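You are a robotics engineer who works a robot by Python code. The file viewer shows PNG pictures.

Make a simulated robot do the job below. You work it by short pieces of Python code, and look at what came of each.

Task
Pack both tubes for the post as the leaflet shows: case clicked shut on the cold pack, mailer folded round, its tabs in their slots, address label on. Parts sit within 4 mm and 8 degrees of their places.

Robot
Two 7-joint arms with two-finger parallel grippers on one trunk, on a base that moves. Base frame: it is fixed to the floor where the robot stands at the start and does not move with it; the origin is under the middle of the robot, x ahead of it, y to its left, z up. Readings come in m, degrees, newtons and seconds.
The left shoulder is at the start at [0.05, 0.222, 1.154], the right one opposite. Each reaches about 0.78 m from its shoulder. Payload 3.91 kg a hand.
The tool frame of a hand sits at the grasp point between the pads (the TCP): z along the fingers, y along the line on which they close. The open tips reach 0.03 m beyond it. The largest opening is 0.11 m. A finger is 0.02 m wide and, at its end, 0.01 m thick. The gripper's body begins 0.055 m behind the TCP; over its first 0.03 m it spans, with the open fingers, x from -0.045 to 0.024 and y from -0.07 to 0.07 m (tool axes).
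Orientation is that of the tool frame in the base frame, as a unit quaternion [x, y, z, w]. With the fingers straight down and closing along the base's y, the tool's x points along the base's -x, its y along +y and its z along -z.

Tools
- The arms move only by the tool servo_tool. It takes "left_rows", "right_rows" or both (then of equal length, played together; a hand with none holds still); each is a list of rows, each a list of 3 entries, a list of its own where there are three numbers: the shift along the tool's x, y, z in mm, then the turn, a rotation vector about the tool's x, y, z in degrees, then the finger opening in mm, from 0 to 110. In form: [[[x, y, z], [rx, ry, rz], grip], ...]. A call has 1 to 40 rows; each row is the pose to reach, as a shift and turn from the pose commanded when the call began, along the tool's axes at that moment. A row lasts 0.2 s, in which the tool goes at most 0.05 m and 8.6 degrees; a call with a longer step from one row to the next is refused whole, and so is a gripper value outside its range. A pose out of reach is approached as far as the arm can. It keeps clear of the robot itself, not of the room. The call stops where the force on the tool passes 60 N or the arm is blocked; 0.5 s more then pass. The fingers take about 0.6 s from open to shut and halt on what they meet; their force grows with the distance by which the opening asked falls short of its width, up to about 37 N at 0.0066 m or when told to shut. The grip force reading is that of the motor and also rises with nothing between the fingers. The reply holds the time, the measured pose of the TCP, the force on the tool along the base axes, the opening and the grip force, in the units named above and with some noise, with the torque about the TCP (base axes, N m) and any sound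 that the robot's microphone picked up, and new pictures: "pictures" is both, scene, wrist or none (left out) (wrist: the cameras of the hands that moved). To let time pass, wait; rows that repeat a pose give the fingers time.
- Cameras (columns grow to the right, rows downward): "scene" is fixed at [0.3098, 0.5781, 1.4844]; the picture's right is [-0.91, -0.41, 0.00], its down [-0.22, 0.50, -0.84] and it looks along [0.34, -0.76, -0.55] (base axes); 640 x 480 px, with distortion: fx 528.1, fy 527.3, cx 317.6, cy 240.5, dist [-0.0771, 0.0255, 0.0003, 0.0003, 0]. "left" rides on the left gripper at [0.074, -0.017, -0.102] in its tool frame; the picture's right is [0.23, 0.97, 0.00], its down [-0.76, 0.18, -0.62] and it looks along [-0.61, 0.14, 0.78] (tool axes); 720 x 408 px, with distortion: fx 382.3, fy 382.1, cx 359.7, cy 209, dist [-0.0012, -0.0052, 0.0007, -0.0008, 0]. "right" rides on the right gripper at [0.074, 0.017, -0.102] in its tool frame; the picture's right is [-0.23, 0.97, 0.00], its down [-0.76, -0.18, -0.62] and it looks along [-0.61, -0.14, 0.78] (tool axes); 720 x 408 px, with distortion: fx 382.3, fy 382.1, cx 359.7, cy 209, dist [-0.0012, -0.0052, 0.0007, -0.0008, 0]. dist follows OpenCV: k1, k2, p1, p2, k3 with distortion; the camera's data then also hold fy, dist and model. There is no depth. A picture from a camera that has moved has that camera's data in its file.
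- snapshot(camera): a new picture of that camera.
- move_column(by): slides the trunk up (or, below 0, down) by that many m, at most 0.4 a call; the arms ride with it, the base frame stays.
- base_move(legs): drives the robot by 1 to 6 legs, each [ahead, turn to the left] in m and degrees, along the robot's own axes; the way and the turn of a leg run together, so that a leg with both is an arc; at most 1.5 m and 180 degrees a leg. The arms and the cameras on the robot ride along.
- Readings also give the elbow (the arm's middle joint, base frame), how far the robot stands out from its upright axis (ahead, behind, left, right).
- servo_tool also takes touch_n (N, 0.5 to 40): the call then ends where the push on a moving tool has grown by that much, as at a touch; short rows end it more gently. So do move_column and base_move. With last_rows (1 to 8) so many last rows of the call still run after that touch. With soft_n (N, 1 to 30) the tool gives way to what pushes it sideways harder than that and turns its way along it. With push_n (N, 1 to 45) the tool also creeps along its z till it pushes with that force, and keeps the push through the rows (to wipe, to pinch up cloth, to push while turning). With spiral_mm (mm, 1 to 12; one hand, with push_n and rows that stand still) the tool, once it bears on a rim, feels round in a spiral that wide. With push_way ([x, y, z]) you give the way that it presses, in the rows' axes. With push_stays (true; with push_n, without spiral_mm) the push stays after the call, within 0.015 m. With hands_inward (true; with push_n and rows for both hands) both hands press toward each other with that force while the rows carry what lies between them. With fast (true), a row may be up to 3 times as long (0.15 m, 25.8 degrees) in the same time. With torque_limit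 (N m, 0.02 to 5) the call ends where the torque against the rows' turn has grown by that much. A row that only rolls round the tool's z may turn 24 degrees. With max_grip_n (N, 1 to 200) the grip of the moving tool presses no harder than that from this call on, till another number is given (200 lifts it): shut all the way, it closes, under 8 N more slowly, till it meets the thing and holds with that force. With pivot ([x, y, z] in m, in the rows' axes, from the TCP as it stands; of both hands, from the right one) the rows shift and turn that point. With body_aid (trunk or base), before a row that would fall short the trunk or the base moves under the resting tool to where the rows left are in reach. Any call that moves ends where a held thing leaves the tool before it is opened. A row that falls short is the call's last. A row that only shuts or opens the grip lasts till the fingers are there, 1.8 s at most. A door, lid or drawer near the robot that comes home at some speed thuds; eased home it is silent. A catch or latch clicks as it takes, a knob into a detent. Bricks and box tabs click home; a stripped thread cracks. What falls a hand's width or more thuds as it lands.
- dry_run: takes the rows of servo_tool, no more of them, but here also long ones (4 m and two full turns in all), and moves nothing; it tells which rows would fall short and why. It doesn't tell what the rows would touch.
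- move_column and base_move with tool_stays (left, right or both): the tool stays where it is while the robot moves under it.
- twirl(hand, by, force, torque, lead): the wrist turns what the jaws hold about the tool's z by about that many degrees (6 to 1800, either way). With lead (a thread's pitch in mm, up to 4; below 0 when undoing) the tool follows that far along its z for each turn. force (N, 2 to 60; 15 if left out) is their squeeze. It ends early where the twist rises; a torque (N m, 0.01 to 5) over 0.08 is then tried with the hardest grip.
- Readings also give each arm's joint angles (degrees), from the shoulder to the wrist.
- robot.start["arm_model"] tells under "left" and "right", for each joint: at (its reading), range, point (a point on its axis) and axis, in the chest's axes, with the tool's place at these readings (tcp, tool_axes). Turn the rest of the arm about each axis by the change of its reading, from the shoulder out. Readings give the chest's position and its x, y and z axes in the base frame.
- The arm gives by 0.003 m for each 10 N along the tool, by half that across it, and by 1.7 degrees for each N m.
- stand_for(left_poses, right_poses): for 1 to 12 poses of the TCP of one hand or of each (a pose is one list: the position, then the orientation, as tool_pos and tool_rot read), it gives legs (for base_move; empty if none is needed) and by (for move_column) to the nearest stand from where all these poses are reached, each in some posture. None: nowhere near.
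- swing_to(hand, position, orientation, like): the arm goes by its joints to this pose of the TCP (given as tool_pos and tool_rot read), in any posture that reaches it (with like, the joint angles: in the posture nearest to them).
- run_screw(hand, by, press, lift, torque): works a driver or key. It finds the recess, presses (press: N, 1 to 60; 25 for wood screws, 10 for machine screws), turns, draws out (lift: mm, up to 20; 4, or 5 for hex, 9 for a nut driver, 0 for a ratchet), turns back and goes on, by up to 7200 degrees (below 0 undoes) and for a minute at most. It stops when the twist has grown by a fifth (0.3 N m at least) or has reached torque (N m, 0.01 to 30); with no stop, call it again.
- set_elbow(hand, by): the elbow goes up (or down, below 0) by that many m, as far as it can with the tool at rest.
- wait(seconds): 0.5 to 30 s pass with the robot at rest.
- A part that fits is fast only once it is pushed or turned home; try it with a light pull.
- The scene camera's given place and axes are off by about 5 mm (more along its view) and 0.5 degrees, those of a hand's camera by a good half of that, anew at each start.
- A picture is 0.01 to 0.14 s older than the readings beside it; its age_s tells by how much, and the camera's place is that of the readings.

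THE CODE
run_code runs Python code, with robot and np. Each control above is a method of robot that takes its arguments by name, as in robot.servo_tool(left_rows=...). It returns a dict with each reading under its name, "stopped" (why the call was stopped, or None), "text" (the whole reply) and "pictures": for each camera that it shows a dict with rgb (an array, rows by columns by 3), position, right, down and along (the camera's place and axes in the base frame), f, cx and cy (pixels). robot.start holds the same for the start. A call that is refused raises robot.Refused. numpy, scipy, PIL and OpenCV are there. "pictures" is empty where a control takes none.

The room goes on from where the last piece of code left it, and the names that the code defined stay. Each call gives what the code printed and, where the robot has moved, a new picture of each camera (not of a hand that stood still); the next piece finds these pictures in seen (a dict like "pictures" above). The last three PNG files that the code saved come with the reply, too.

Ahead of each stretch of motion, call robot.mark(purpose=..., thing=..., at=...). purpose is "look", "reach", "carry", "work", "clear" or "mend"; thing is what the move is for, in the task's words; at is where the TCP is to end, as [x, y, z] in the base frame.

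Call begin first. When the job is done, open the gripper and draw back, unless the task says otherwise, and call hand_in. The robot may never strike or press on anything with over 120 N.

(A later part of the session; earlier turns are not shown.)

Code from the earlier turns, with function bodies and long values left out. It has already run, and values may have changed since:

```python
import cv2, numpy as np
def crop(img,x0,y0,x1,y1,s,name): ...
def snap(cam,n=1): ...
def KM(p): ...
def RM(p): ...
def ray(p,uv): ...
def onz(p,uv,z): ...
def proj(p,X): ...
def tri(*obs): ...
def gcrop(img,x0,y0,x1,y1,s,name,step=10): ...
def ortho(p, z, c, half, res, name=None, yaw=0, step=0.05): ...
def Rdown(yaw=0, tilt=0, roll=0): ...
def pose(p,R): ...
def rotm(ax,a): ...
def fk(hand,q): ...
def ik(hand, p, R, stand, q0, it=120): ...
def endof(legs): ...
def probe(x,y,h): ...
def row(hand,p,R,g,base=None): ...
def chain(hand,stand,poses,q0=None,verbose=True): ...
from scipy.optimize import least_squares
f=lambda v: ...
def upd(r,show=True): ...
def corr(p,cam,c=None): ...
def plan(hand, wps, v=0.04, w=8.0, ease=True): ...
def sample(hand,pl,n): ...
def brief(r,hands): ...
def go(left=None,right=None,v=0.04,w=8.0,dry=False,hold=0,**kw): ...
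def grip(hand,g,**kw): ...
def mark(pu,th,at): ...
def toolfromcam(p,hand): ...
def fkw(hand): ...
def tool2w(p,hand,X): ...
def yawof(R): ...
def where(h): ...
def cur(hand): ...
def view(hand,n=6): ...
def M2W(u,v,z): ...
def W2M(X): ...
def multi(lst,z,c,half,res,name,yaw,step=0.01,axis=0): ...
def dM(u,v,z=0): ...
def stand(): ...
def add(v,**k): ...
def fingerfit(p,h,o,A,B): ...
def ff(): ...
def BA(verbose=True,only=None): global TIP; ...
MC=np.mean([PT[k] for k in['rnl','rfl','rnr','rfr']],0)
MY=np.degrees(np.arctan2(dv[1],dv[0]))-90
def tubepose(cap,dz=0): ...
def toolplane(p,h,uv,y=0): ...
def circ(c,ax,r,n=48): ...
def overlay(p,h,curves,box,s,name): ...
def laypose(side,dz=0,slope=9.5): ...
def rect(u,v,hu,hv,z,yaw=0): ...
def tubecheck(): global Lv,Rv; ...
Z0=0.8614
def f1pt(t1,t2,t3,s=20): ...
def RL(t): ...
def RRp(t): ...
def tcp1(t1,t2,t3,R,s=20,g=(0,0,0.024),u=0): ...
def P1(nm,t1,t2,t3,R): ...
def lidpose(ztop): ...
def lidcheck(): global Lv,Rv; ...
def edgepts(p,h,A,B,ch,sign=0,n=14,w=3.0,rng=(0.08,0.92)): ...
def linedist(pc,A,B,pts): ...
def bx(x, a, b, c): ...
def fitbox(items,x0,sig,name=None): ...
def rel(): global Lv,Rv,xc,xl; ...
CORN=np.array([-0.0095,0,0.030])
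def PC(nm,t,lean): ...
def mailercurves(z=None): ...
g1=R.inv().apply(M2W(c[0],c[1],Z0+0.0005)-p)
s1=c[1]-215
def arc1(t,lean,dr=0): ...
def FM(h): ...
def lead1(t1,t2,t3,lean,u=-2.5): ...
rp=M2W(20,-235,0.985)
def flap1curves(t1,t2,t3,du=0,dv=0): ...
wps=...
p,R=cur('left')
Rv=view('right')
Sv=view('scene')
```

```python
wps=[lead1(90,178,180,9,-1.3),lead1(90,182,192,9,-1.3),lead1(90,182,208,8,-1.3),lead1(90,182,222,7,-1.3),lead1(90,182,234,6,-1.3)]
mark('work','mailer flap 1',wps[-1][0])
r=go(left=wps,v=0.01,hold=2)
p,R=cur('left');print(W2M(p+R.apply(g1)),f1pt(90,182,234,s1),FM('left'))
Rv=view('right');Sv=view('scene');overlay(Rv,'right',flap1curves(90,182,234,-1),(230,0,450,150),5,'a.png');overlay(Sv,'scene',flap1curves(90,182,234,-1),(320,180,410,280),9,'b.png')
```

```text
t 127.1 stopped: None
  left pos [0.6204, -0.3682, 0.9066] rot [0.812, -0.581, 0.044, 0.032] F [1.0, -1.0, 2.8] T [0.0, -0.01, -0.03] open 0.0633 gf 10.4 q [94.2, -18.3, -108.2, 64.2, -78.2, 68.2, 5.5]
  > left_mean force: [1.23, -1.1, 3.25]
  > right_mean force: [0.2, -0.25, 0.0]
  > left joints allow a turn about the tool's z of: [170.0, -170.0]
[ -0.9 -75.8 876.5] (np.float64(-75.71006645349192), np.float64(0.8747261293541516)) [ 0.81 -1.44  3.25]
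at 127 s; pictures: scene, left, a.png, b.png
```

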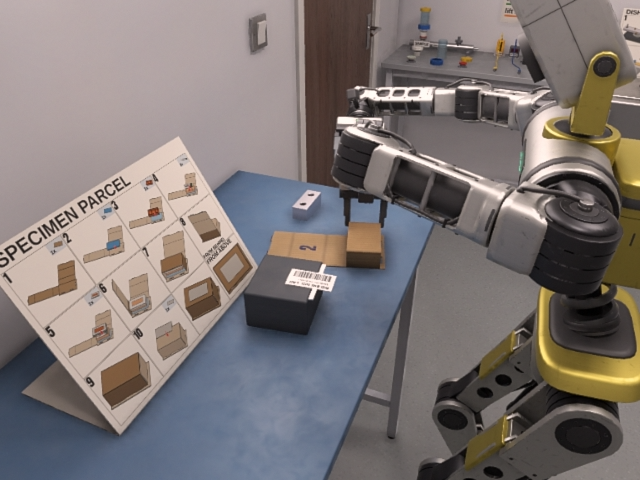

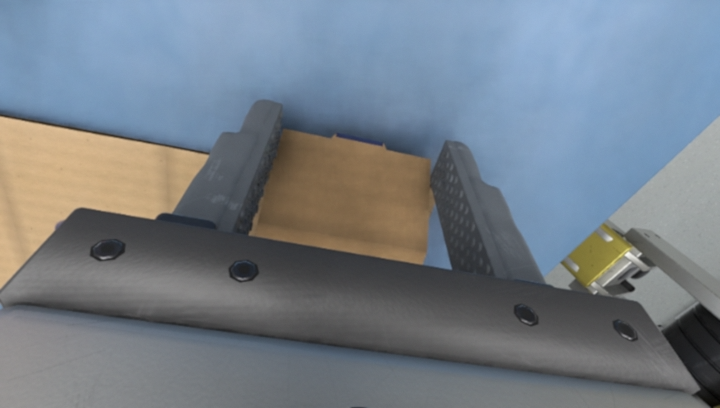

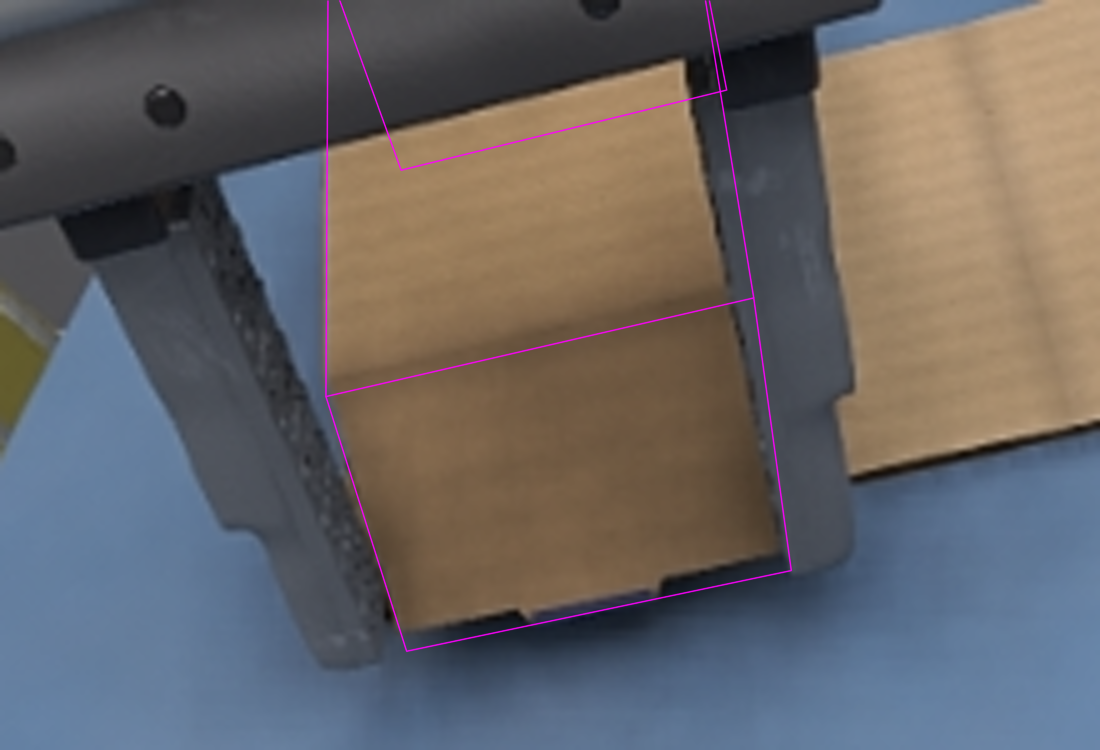

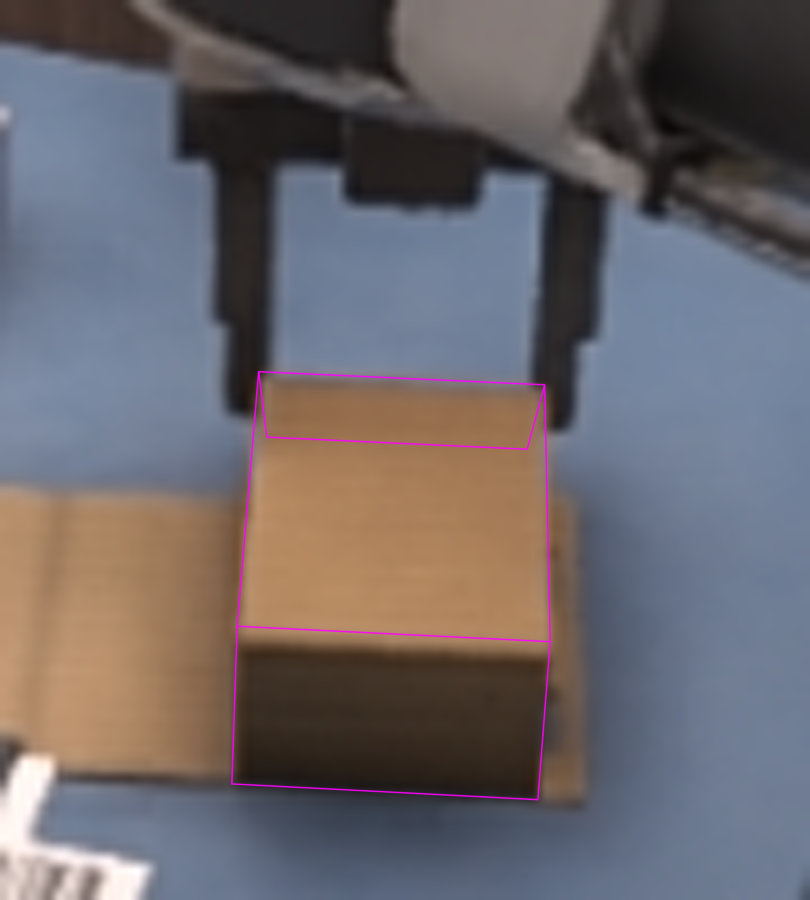

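```python
p,R=cur('left')
lp=M2W(-2,75,1.03)
mark('clear','mailer flap 1',lp)
go(left=[(p+dM(0,-3,10),R,50)],v=0.01,hold=2);print(FM('left'))
grip('left',84)
Rv=view('right');Sv=view('scene');Lv=view('left')
gcrop(Rv['rgb'],230,0,450,150,5,'a.png');gcrop(Sv['rgb'],320,170,410,280,9,'b.png')
```

```text
t 128.0 stopped: None
  left pos [0.6203, -0.371, 0.9144] rot [0.812, -0.582, 0.043, 0.031] F [0.3, 0.0, -0.1] T [-0.02, 0.01, -0.02] open 0.0633 gf 9.8 q [95.0, -18.6, -107.3, 63.6, -77.6, 69.2, 5.2]
  > left_mean force: [-0.24, 0.45, -0.27]
  > right_mean force: [0.2, -0.43, -0.49]
  > left joints allow a turn about the tool's z of: [170.0, -170.0]
[-0.08  0.5  -0.27]
t 128.6 stopped: None
  left pos [0.6203, -0.3709, 0.9146] rot [0.811, -0.582, 0.044, 0.032] F [0.0, 0.2, 0.0] T [0.02, 0.02, -0.04] open 0.0845 gf 0.0 q [95.0, -18.6, -107.3, 63.6, -77.6, 69.2, 5.2]
  > left_mean force: [0.18, -0.14, 0.45]
  > right_mean force: [-0.4, 0.27, -0.19]
  > left joints allow a turn about the tool's z of: [170.0, -170.0]
at 129 s; pictures: scene, left, a.png, b.png
```

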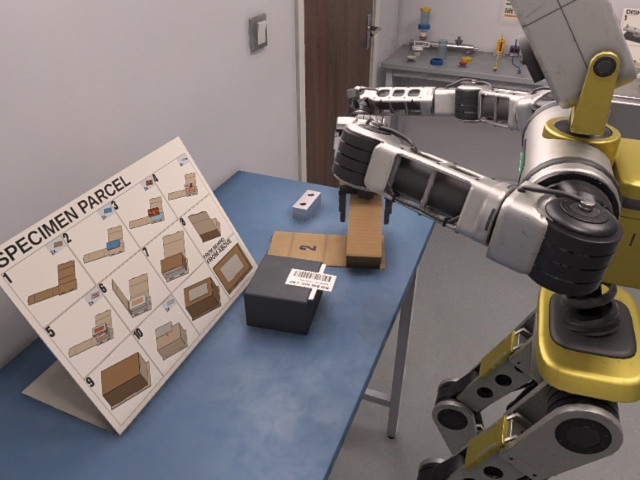

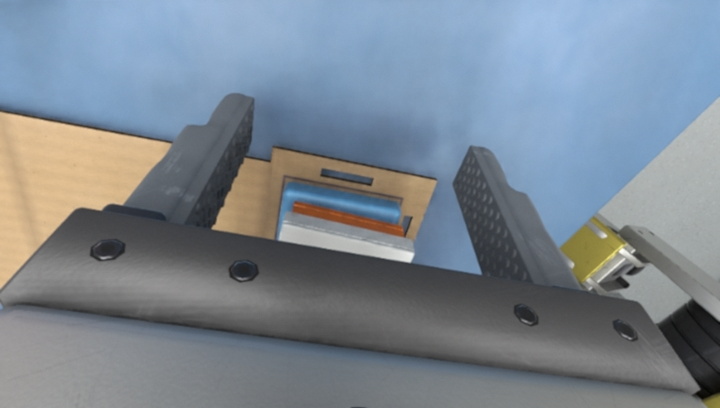

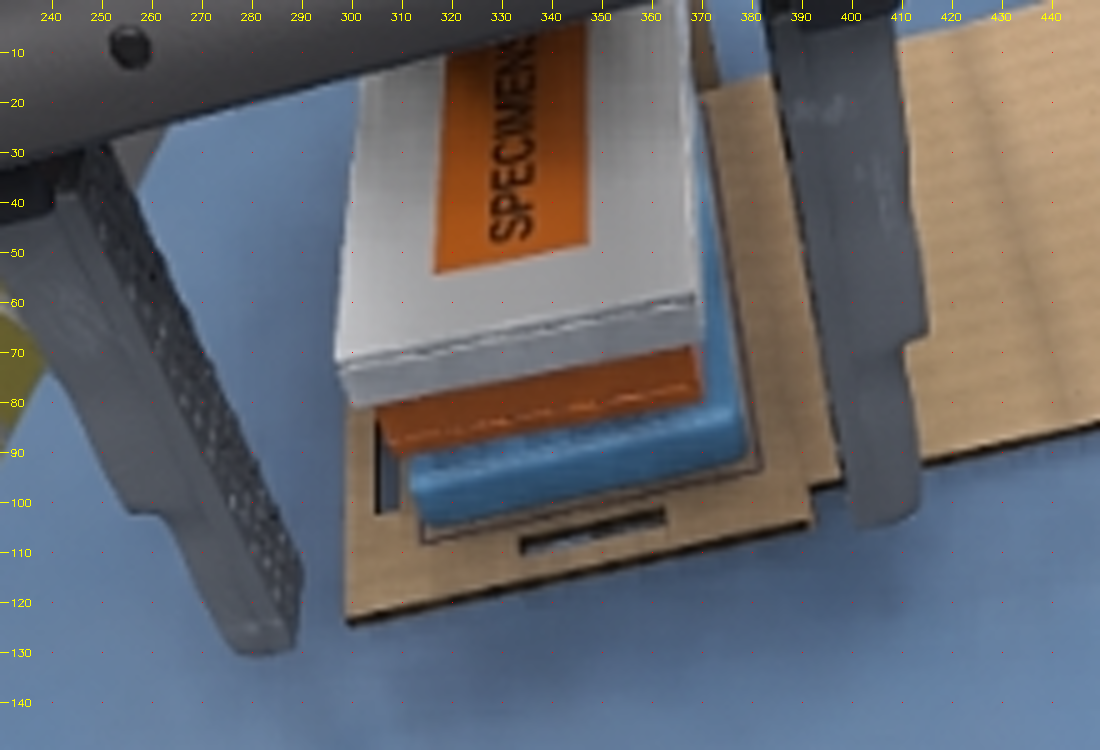

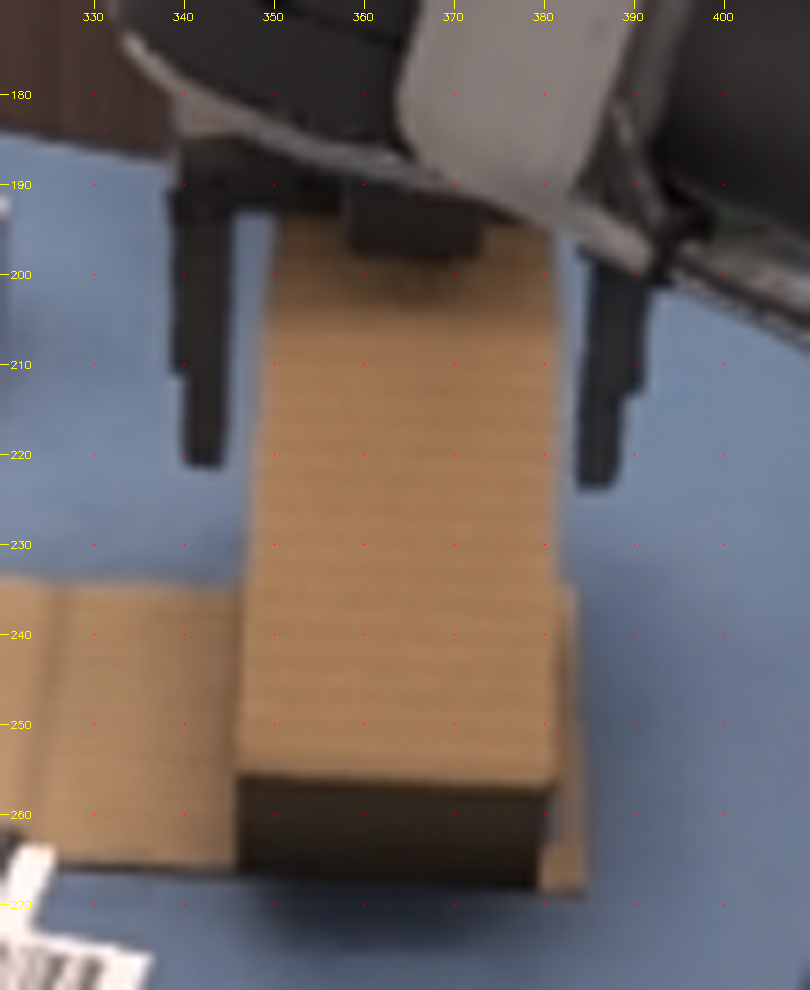

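```python
L10=Lv
p,R=cur('left')
lp=M2W(10,130,1.06)
mark('clear','mailer flap 1',lp)
go(left=[(p+dM(0,25,70),RL(10),90),(p+dM(0,75,140),RL(20),90),(lp,RL(66),90)],v=0.035)
Rv=view('right');Sv=view('scene');Lv=view('left')
gcrop(Lv['rgb'],230,0,500,240,4,'a.png');gcrop(Sv['rgb'],320,170,410,280,9,'b.png')
```

```text
t 131.5 stopped: None
  left pos [0.5622, -0.1663, 1.0581] rot [0.682, -0.49, 0.442, 0.316] F [-0.5, -0.9, 1.0] T [0.02, 0.0, -0.03] open 0.0882 gf 0.1 q [93.9, 58.9, -98.6, 135.2, -96.2, 19.1, 4.1]
  > left joints allow a turn about the tool's z of: [250.0, -170.0]
at 131 s; pictures: scene, left, a.png, b.png
```

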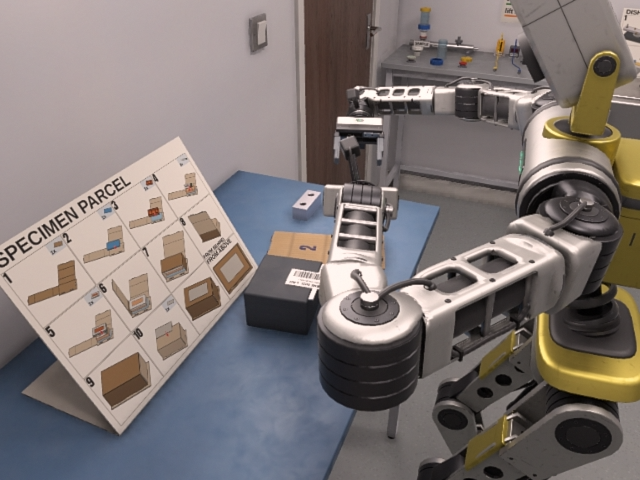

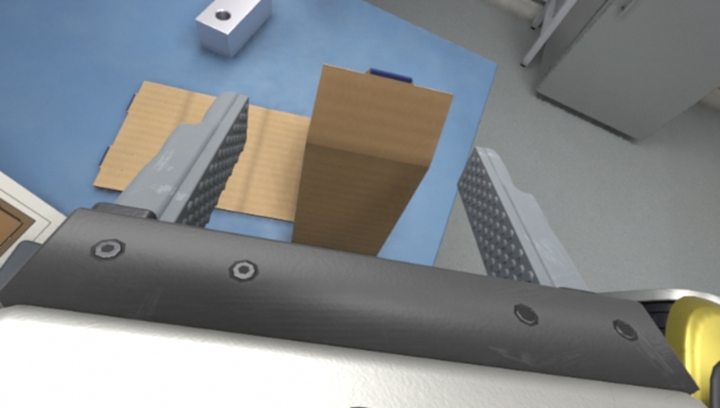

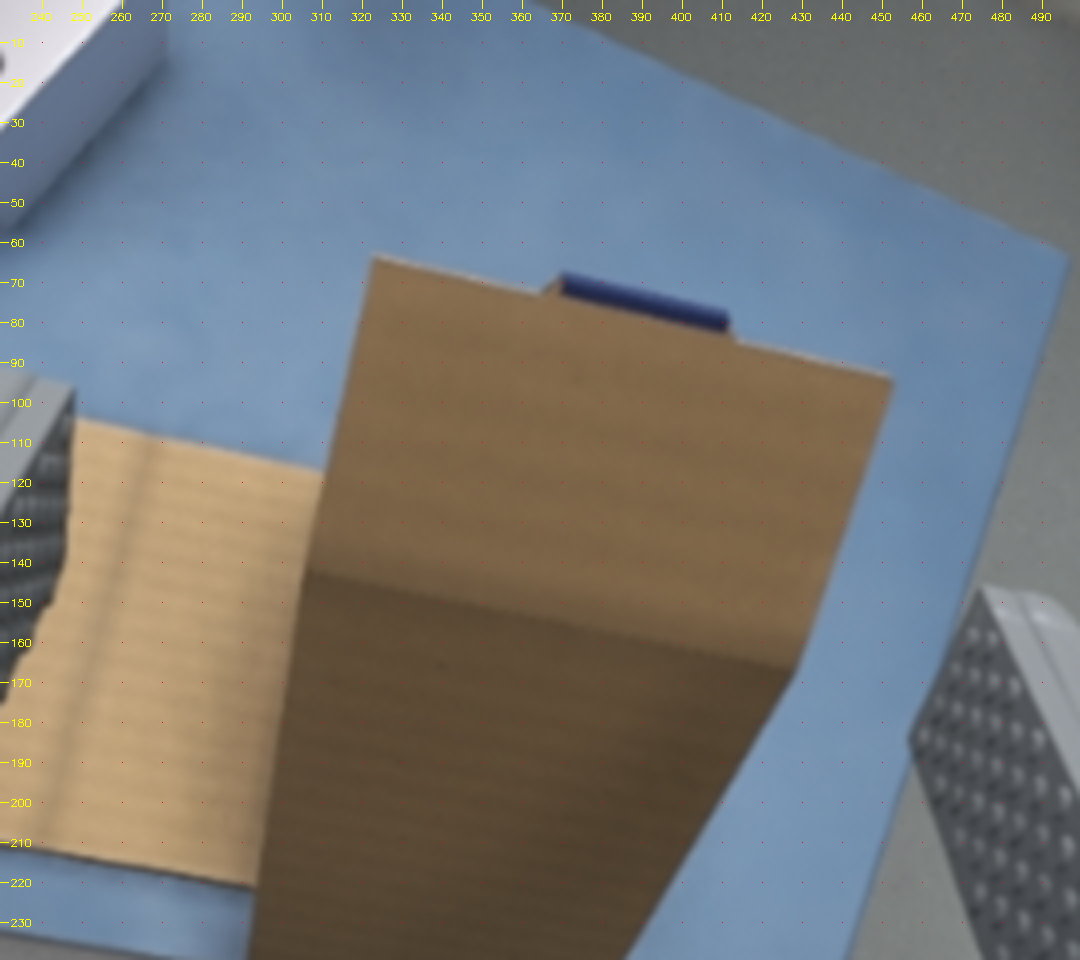

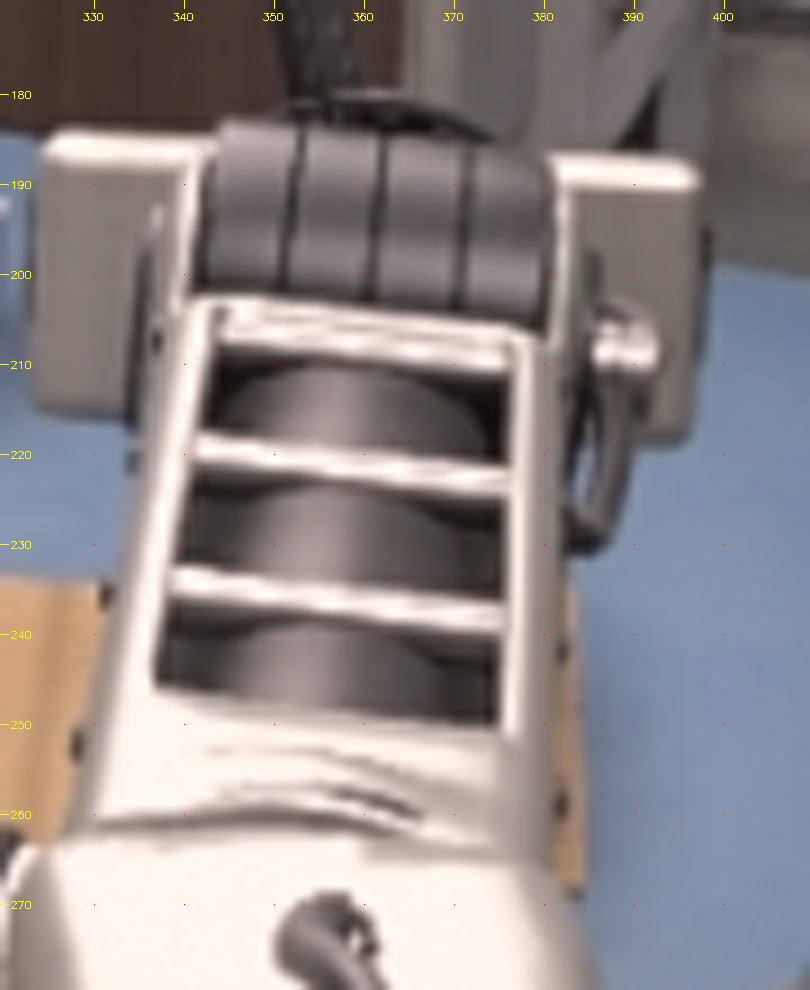

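```python
L11=Lv
def f1pts(t,du=0,dv=0,off=0):
    a=np.radians(t);L=np.array([42.5,115,41]);v=57.5+np.r_[0,np.cumsum(L*np.cos(a))]+dv;z=Z0*1000+np.r_[0,np.cumsum(L*np.sin(a))]
    am=np.r_[a[0],(a[0]+a[1])/2,(a[1]+a[2])/2,a[2]];v=v+off*np.sin(am);z=z-off*np.cos(am);w=[34,34,33.8,31.8]
    return np.array([[M2W(du+s*w[i],v[i],z[i]/1000) for s in(1,-1)] for i in range(4)])
pc=corr(L11,'left')
def f(x):
    X=f1pts(x[:3],x[3],0,1.5)
    return np.r_[(proj(pc,X[2:].reshape(-1,3))-[(306,141),(429.3,166.7),(322.7,64),(452.8,94.8)]).ravel(),linedist(pc,X[1,0],X[2,0],np.array([[291.5,239]])),linedist(pc,X[1,1],X[2,1],np.array([[385.3,239]]))]
s=least_squares(f,[60,120,150,0]);print(s.x,s.fun.round(1));print([W2M(x) for x in f1pts(s.x[:3],s.x[3]).mean(1)])
multi([(L10,'left')],MC[2],M2W(30,-40,0),(0.09,0.06),0.00017,'a.png',MY,0.01)
```

```text
[ 40.2847  97.9679 114.1284  -2.7768] [-0.5  0.  -0.9 -0.1  0.1 -0.3  0.6  0.   1.1 -2.2]
[array([ -2.8,  57.5, 861.4]), array([ -2.8,  89.9, 888.9]), array([  -2.8,   74. , 1002.8]), array([  -2.8,   57.2, 1040.2])]
at 131 s; pictures: a.png
```

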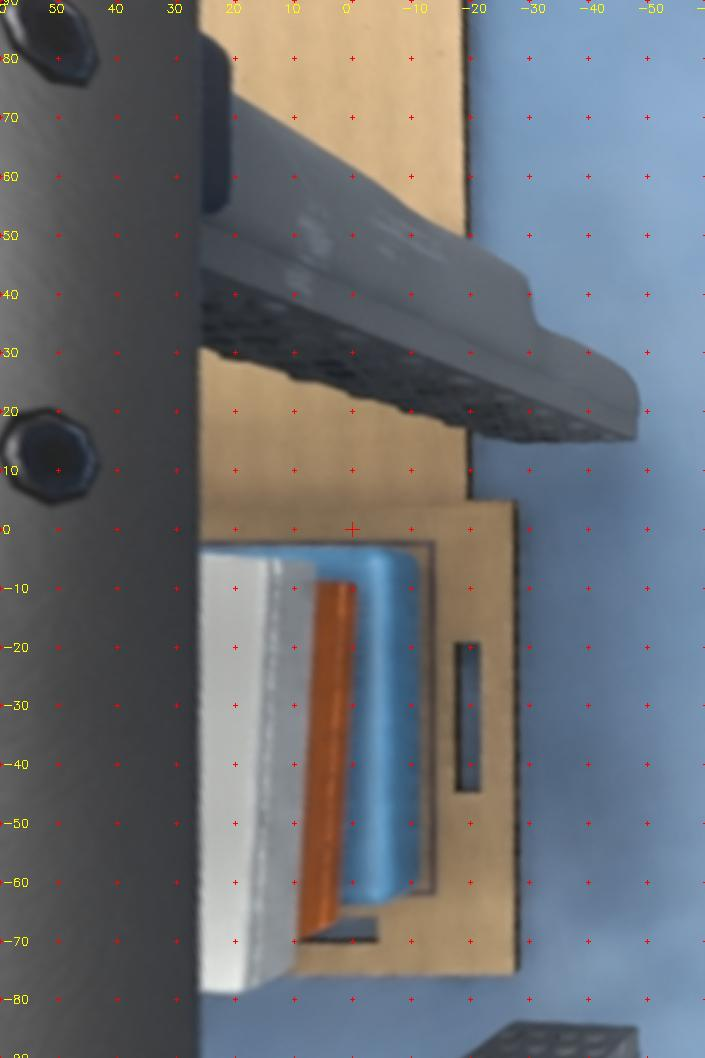

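```python
R13=view('right',10)
multi([(R13,'right')],MC[2],MC,(0.055,0.08),0.00014,'a.png',MY,0.01)
multi([(R13,'right')],0.898,MC,(0.055,0.08),0.00014,'b.png',MY,0.01)
multi([(L10,'left')],0.898,MC,(0.055,0.08),0.00014,'c.png',MY,0.01)
```

```text
at 131 s; pictures: a.png, b.png, c.png
```

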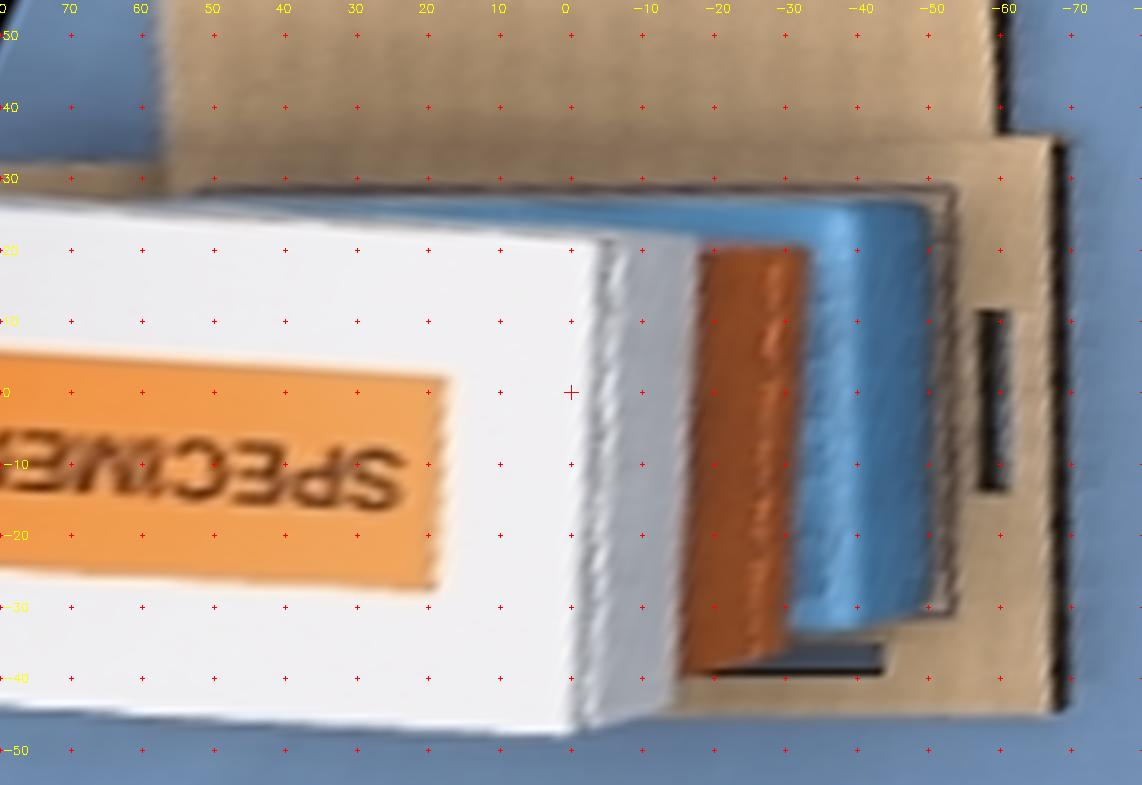

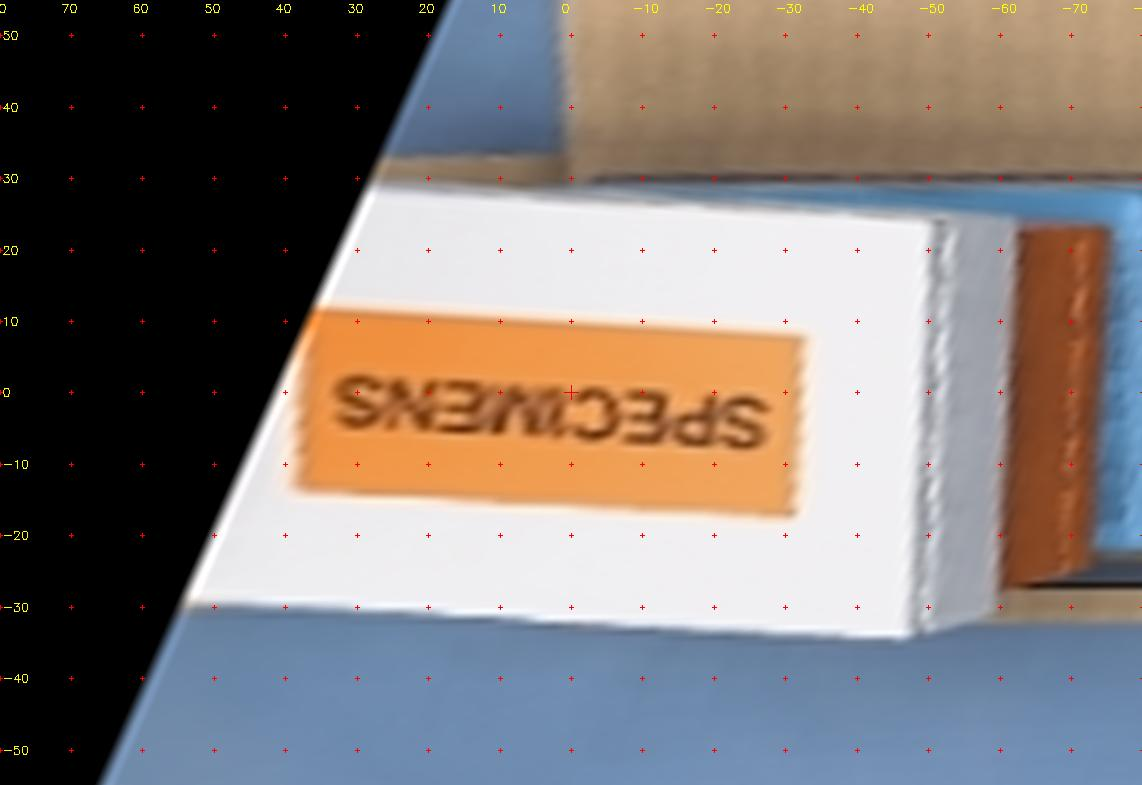

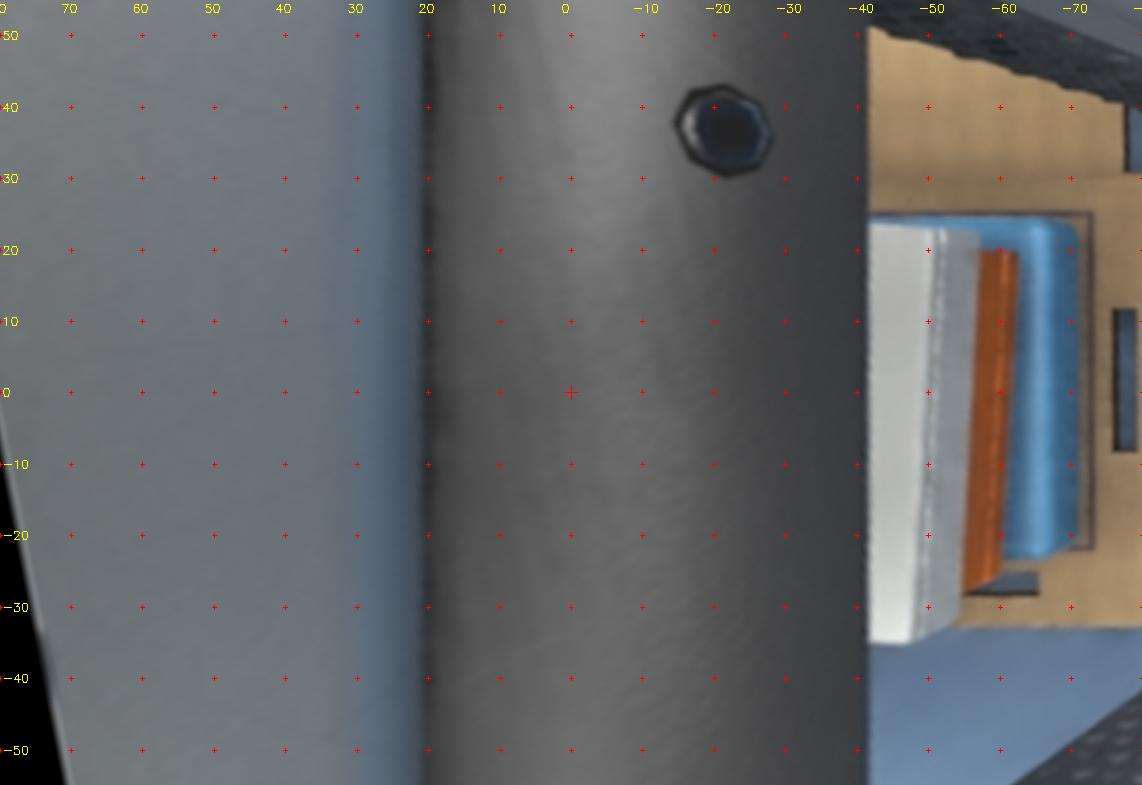

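```python
MC0,MY0=MC.copy(),MY
MC=M2W(-1.5,-0.9,MC[2]);MY+=0.3
Rm=RRp(-35);mp=M2W(-0.5,-4,0.8895)-Rm.apply(CORN)
mark('mend','case',mp)
go(right=[(mp+dM(0,-30,40),RRp(-42),82),(mp+dM(0,0,16),Rm,80),(mp,Rm,80)])
def MP(h,g=CORN): p,R=cur(h);return W2M(p+R.apply(g))
print(MP('right'));where('right')
def two(v,h,zs=None,half=(0.055,0.08),res=0.00014):
    for z,n in zip(zs or (MC[2],0.898),'abc'): multi([(v,h)],z,MC,half,res,n+'.png',MY,0.01)
Rv=view('right');two(Rv,'right')
```

```text
t 133.5 stopped: None
  right pos [0.5992, -0.3032, 0.9194] rot [0.555, 0.776, 0.176, -0.245] F [-0.3, -0.7, 0.4] T [0.01, 0.0, -0.03] open 0.0812 gf 0.1 q [75.1, 53.3, -87.1, 110.2, -72.8, 62.6, -56.5]
  > right joints allow a turn about the tool's z of: [260.0, -110.0]
[  1.4  -3.6 889.4]
  cam-derived right [ 0.5999 -0.3042  0.9194] yaw -71.2 z-axis [-0.1841  0.5433 -0.8191]
at 133 s; pictures: scene, right, a.png, b.png
```

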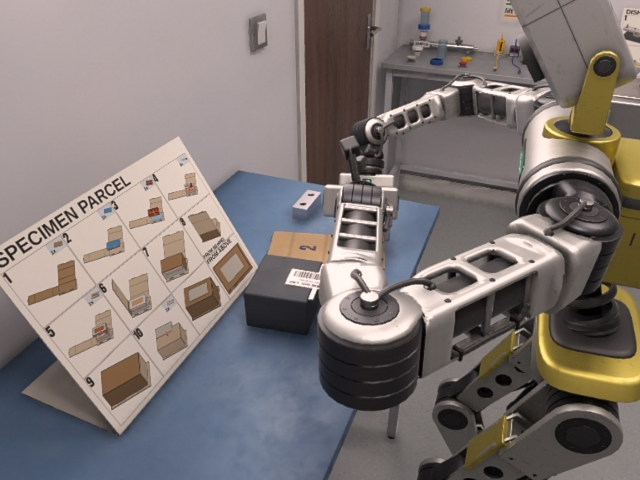

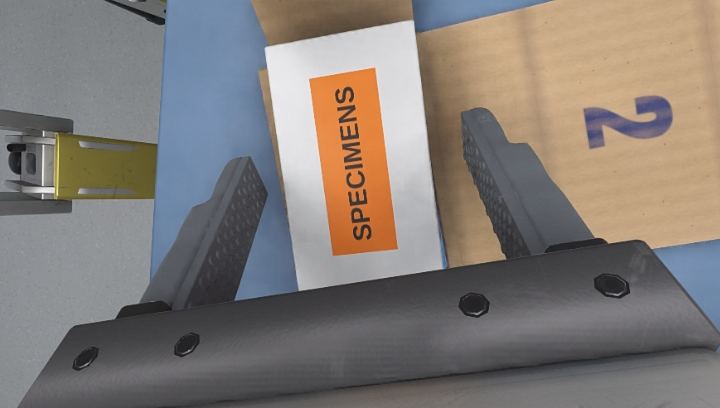

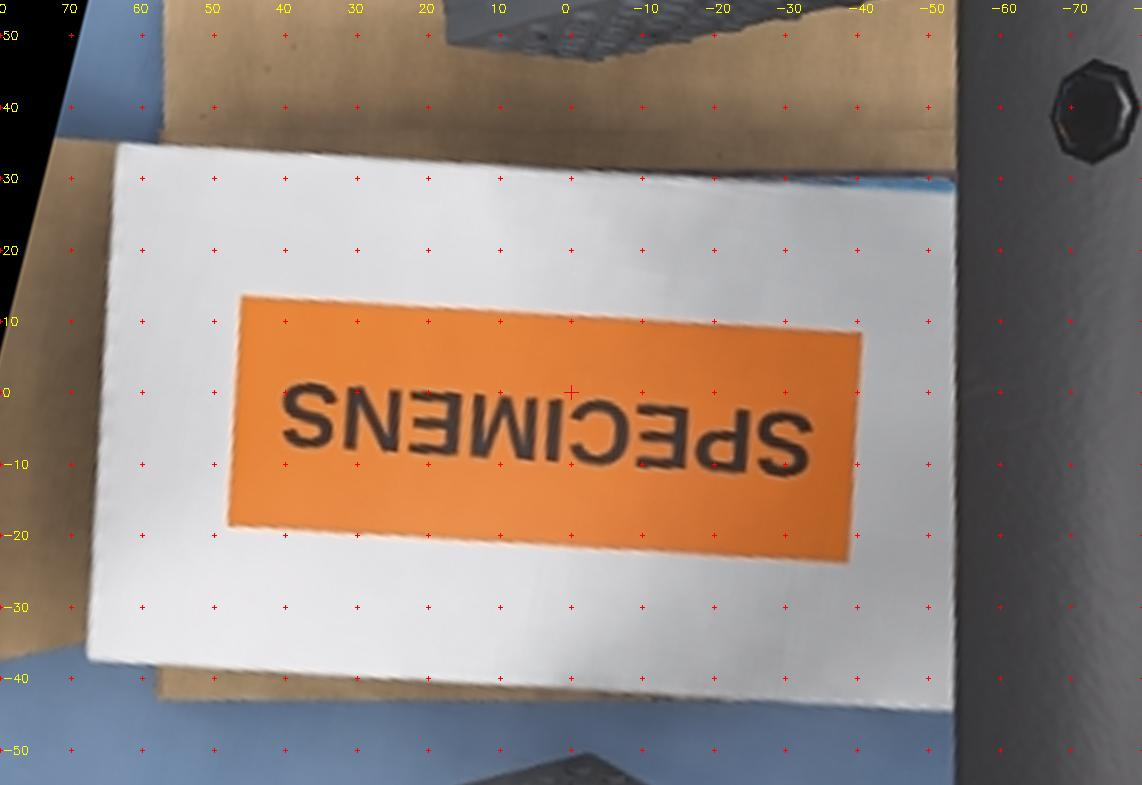

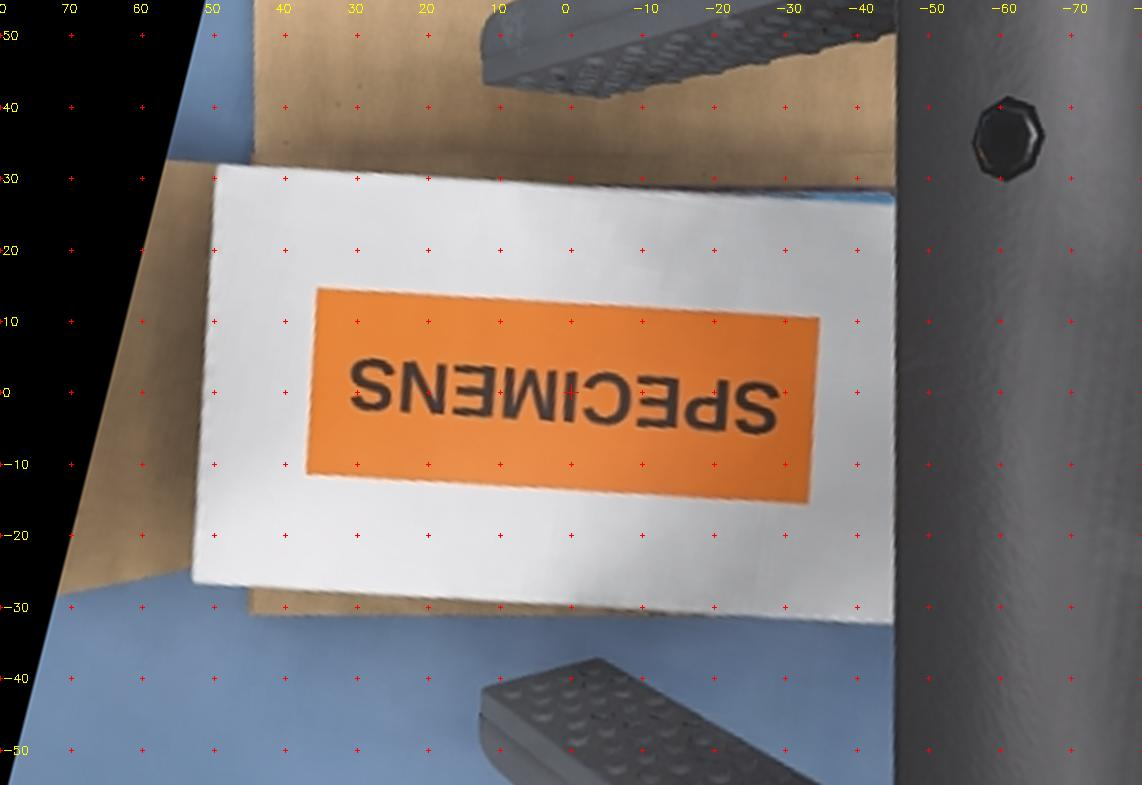

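```python
MY-=0.25;MC=M2W(0.3,-0.2,MC[2])
p,R=cur('right')
go(right=[(p+dM(-0.9,0),R,62)],max_grip_n=7)
grip('right',40)
p,R=cur('right')
go(right=[(p+dM(0,-1.8),R,40)])
print(MP('right'))
Rv=view('right');two(Rv,'right')
```

```text
t 134.8 stopped: None
  right pos [0.5982, -0.304, 0.9189] rot [0.555, 0.776, 0.176, -0.245] F [0.4, 0.0, 0.8] T [0.0, -0.01, 0.02] open 0.0636 gf 0.1 q [75.1, 53.5, -87.1, 110.4, -72.9, 62.6, -56.4]
  > right joints allow a turn about the tool's z of: [260.0, -110.0]
t 136.1 stopped: None
  right pos [0.5982, -0.304, 0.9189] rot [0.555, 0.776, 0.176, -0.245] F [0.0, 0.2, 0.5] T [0.0, 0.02, 0.02] open 0.0586 gf 7.8 q [75.1, 53.5, -87.1, 110.4, -72.9, 62.6, -56.4]
  > left_mean force: [0.04, 0.1, 0.16]
  > right_mean force: [-0.13, 0.08, 0.04]
  > right joints allow a turn about the tool's z of: [260.0, -110.0]
t 136.6 stopped: None
  right pos [0.5981, -0.3067, 0.919] rot [0.555, 0.776, 0.175, -0.243] F [0.6, 0.4, 0.8] T [-0.01, 0.03, -0.01] open 0.0586 gf 7.9 q [75.0, 53.7, -87.0, 110.2, -72.7, 62.7, -56.8]
  > right joints allow a turn about the tool's z of: [260.0, -110.0]
[ -0.6  -5.3 889.1]
at 137 s; pictures: scene, right, a.png, b.png
```

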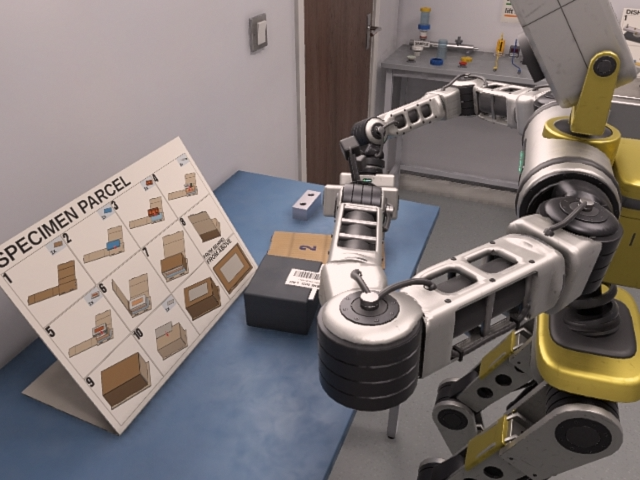

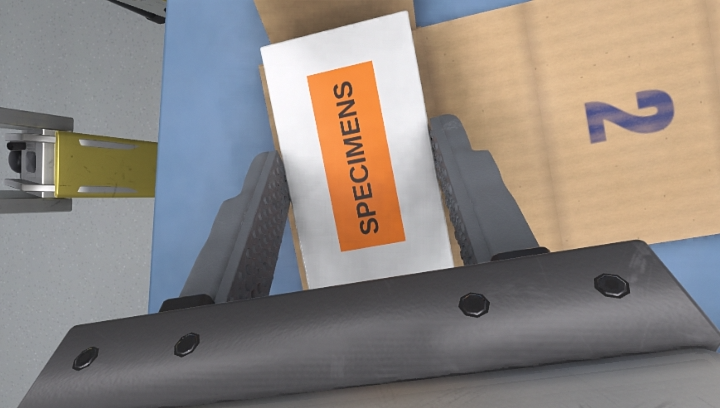

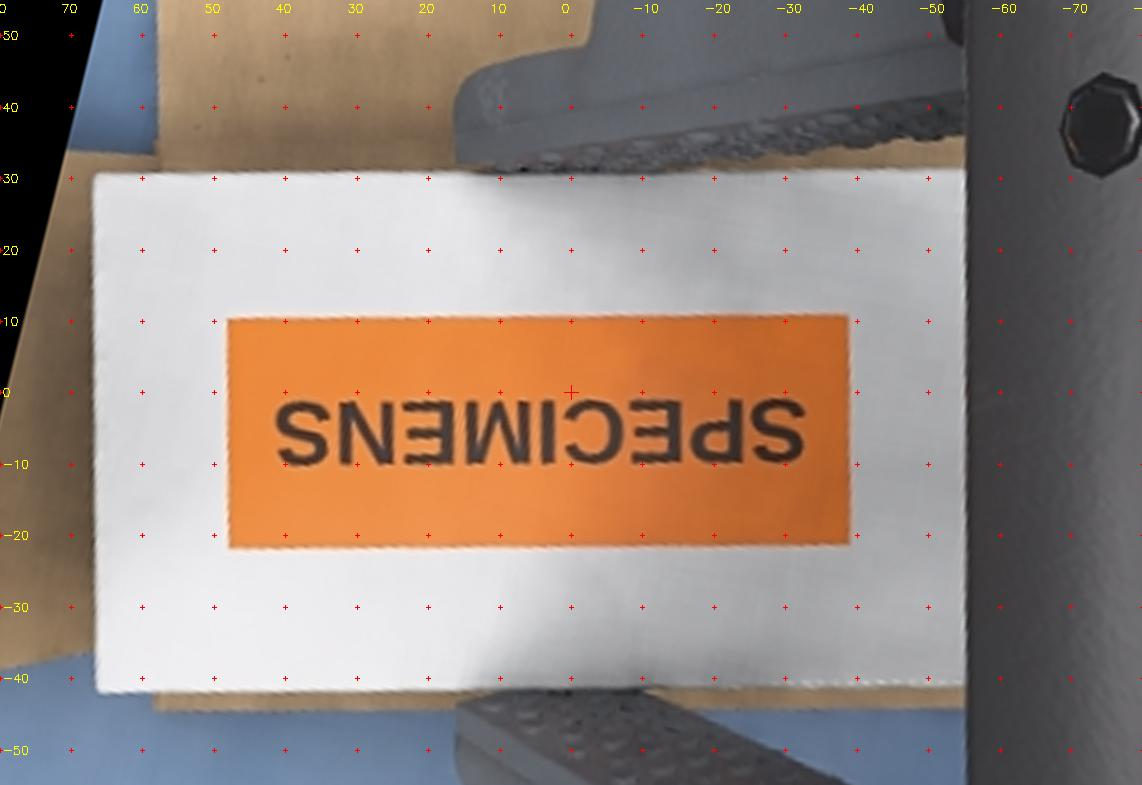

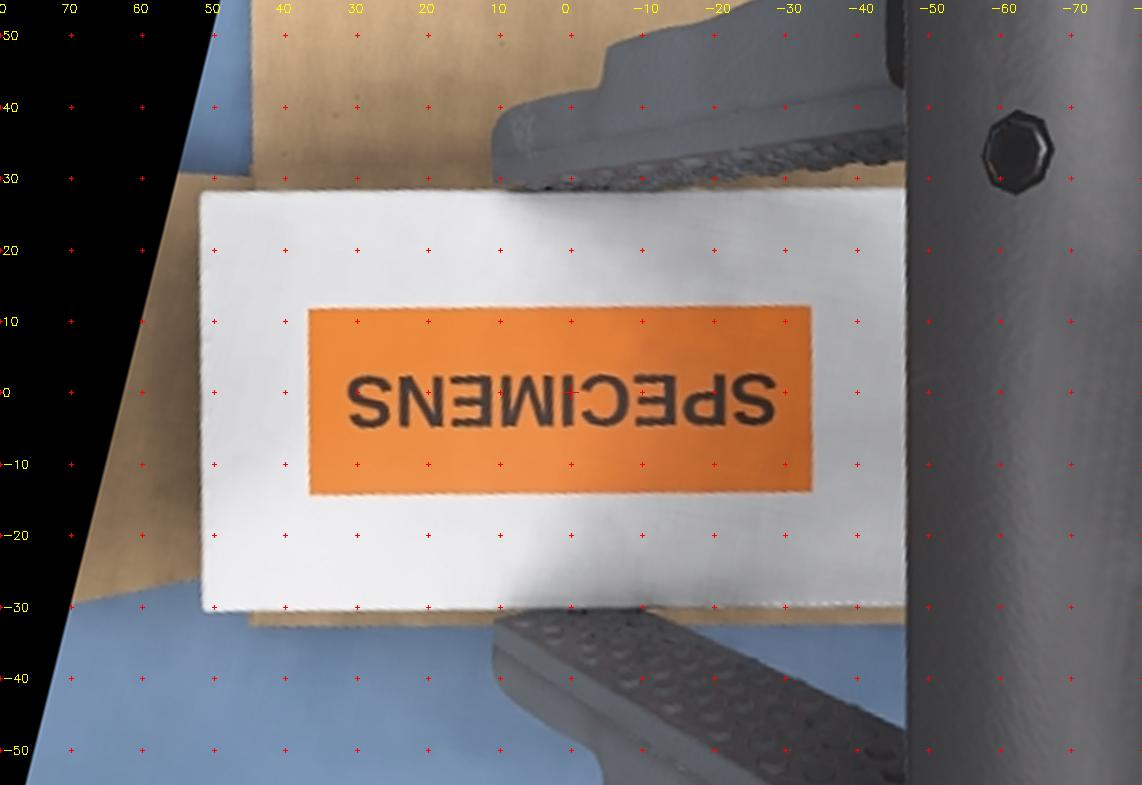

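```python
p,R=cur('right')
go(right=[(p+dM(0,-1.6),R,40)])
mark('clear','case',M2W(0,-135,0.96))
grip('right',74)
Rv=view('right');multi([(Rv,'right')],0.898,MC,(0.045,0.07),0.00018,'a.png',MY,0.01)
MC=M2W(-0.6,0,MC[2])
CORP=np.array([0.0105,0,0.030])
def p2pt(t1,t2,d,off=1.5):
    a1,a2=np.radians([t1,t2]);return 57.5+42.5*np.cos(a1)+d*np.cos(a2)+off*np.sin(a2),Z0+(42.5*np.sin(a1)+d*np.sin(a2)-off*np.cos(a2))/1000
def lpush(t1,t2,d,lean,g,off=1.5,u=-14):
    v,z=p2pt(t1,t2,d,off);return (M2W(u,v,z)-RL(lean).apply(g),RL(lean),0)
w0=lpush(42,98,55,50,CORP,10)
mark('reach','mailer flap 1',w0[0])
p,R=cur('right')
go(right=[(p+dM(0,-8,25),R,80),(M2W(0,-80,0.955),RRp(-38),86),(M2W(0,-140,0.96),RRp(-45),86)],left=[(M2W(-5,135,1.03),RL(60),0),(w0[0]+dM(0,10,15),RL(52),0),w0],v=0.025,max_grip_n=15)
Lv=view('left');Rv=view('right');print(MP('left',CORP))
overlay(Lv,'left',flap1curves(42,98,114),(180,0,560,260),3,'b.png')
multi([(Rv,'right')],MC[2],MC,(0.055,0.08),0.00018,'c.png',MY,0.01)
```

```text
t 137.1 stopped: None
  right pos [0.599, -0.3085, 0.9193] rot [0.555, 0.776, 0.175, -0.243] F [-0.2, 0.1, -0.3] T [0.0, 0.01, -0.01] open 0.0586 gf 7.8 q [75.0, 53.9, -87.0, 110.1, -72.5, 62.9, -57.2]
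  > right joints allow a turn about the tool's z of: [260.0, -110.0]
t 137.7 stopped: None
  right pos [0.599, -0.3086, 0.9192] rot [0.555, 0.776, 0.175, -0.243] F [-0.9, -0.4, 0.4] T [-0.02, -0.02, 0.01] open 0.0747 gf 0.0 q [75.0, 53.9, -87.0, 110.1, -72.5, 62.9, -57.2]
  > left_mean force: [-0.14, -0.05, -0.04]
  > right_mean force: [0.21, 0.11, 0.46]
  > right joints allow a turn about the tool's z of: [260.0, -110.0]
t 139.6 stopped: None
  left pos [0.5438, -0.1822, 0.9581] rot [0.736, -0.528, 0.345, 0.248] F [-0.3, 0.4, 0.7] T [-0.02, -0.01, -0.01] open 0.0524 gf 0.0 q [85.3, 48.6, -102.8, 133.7, -120.9, 32.0, 22.3]
  right pos [0.6385, -0.424, 0.9601] rot [0.538, 0.751, 0.224, -0.31] F [0.1, -0.6, -0.1] T [0.01, -0.02, -0.01] open 0.0867 gf 0.0 q [74.0, 65.6, -80.6, 94.3, -52.0, 77.3, -83.9]
  > left joints allow a turn about the tool's z of: [250.0, -200.0]
  > right joints allow a turn about the tool's z of: [270.0, -90.0]
[-12.4  90.8 948.3]
at 142 s; pictures: scene, right, left, a.png, b.png, c.png
```

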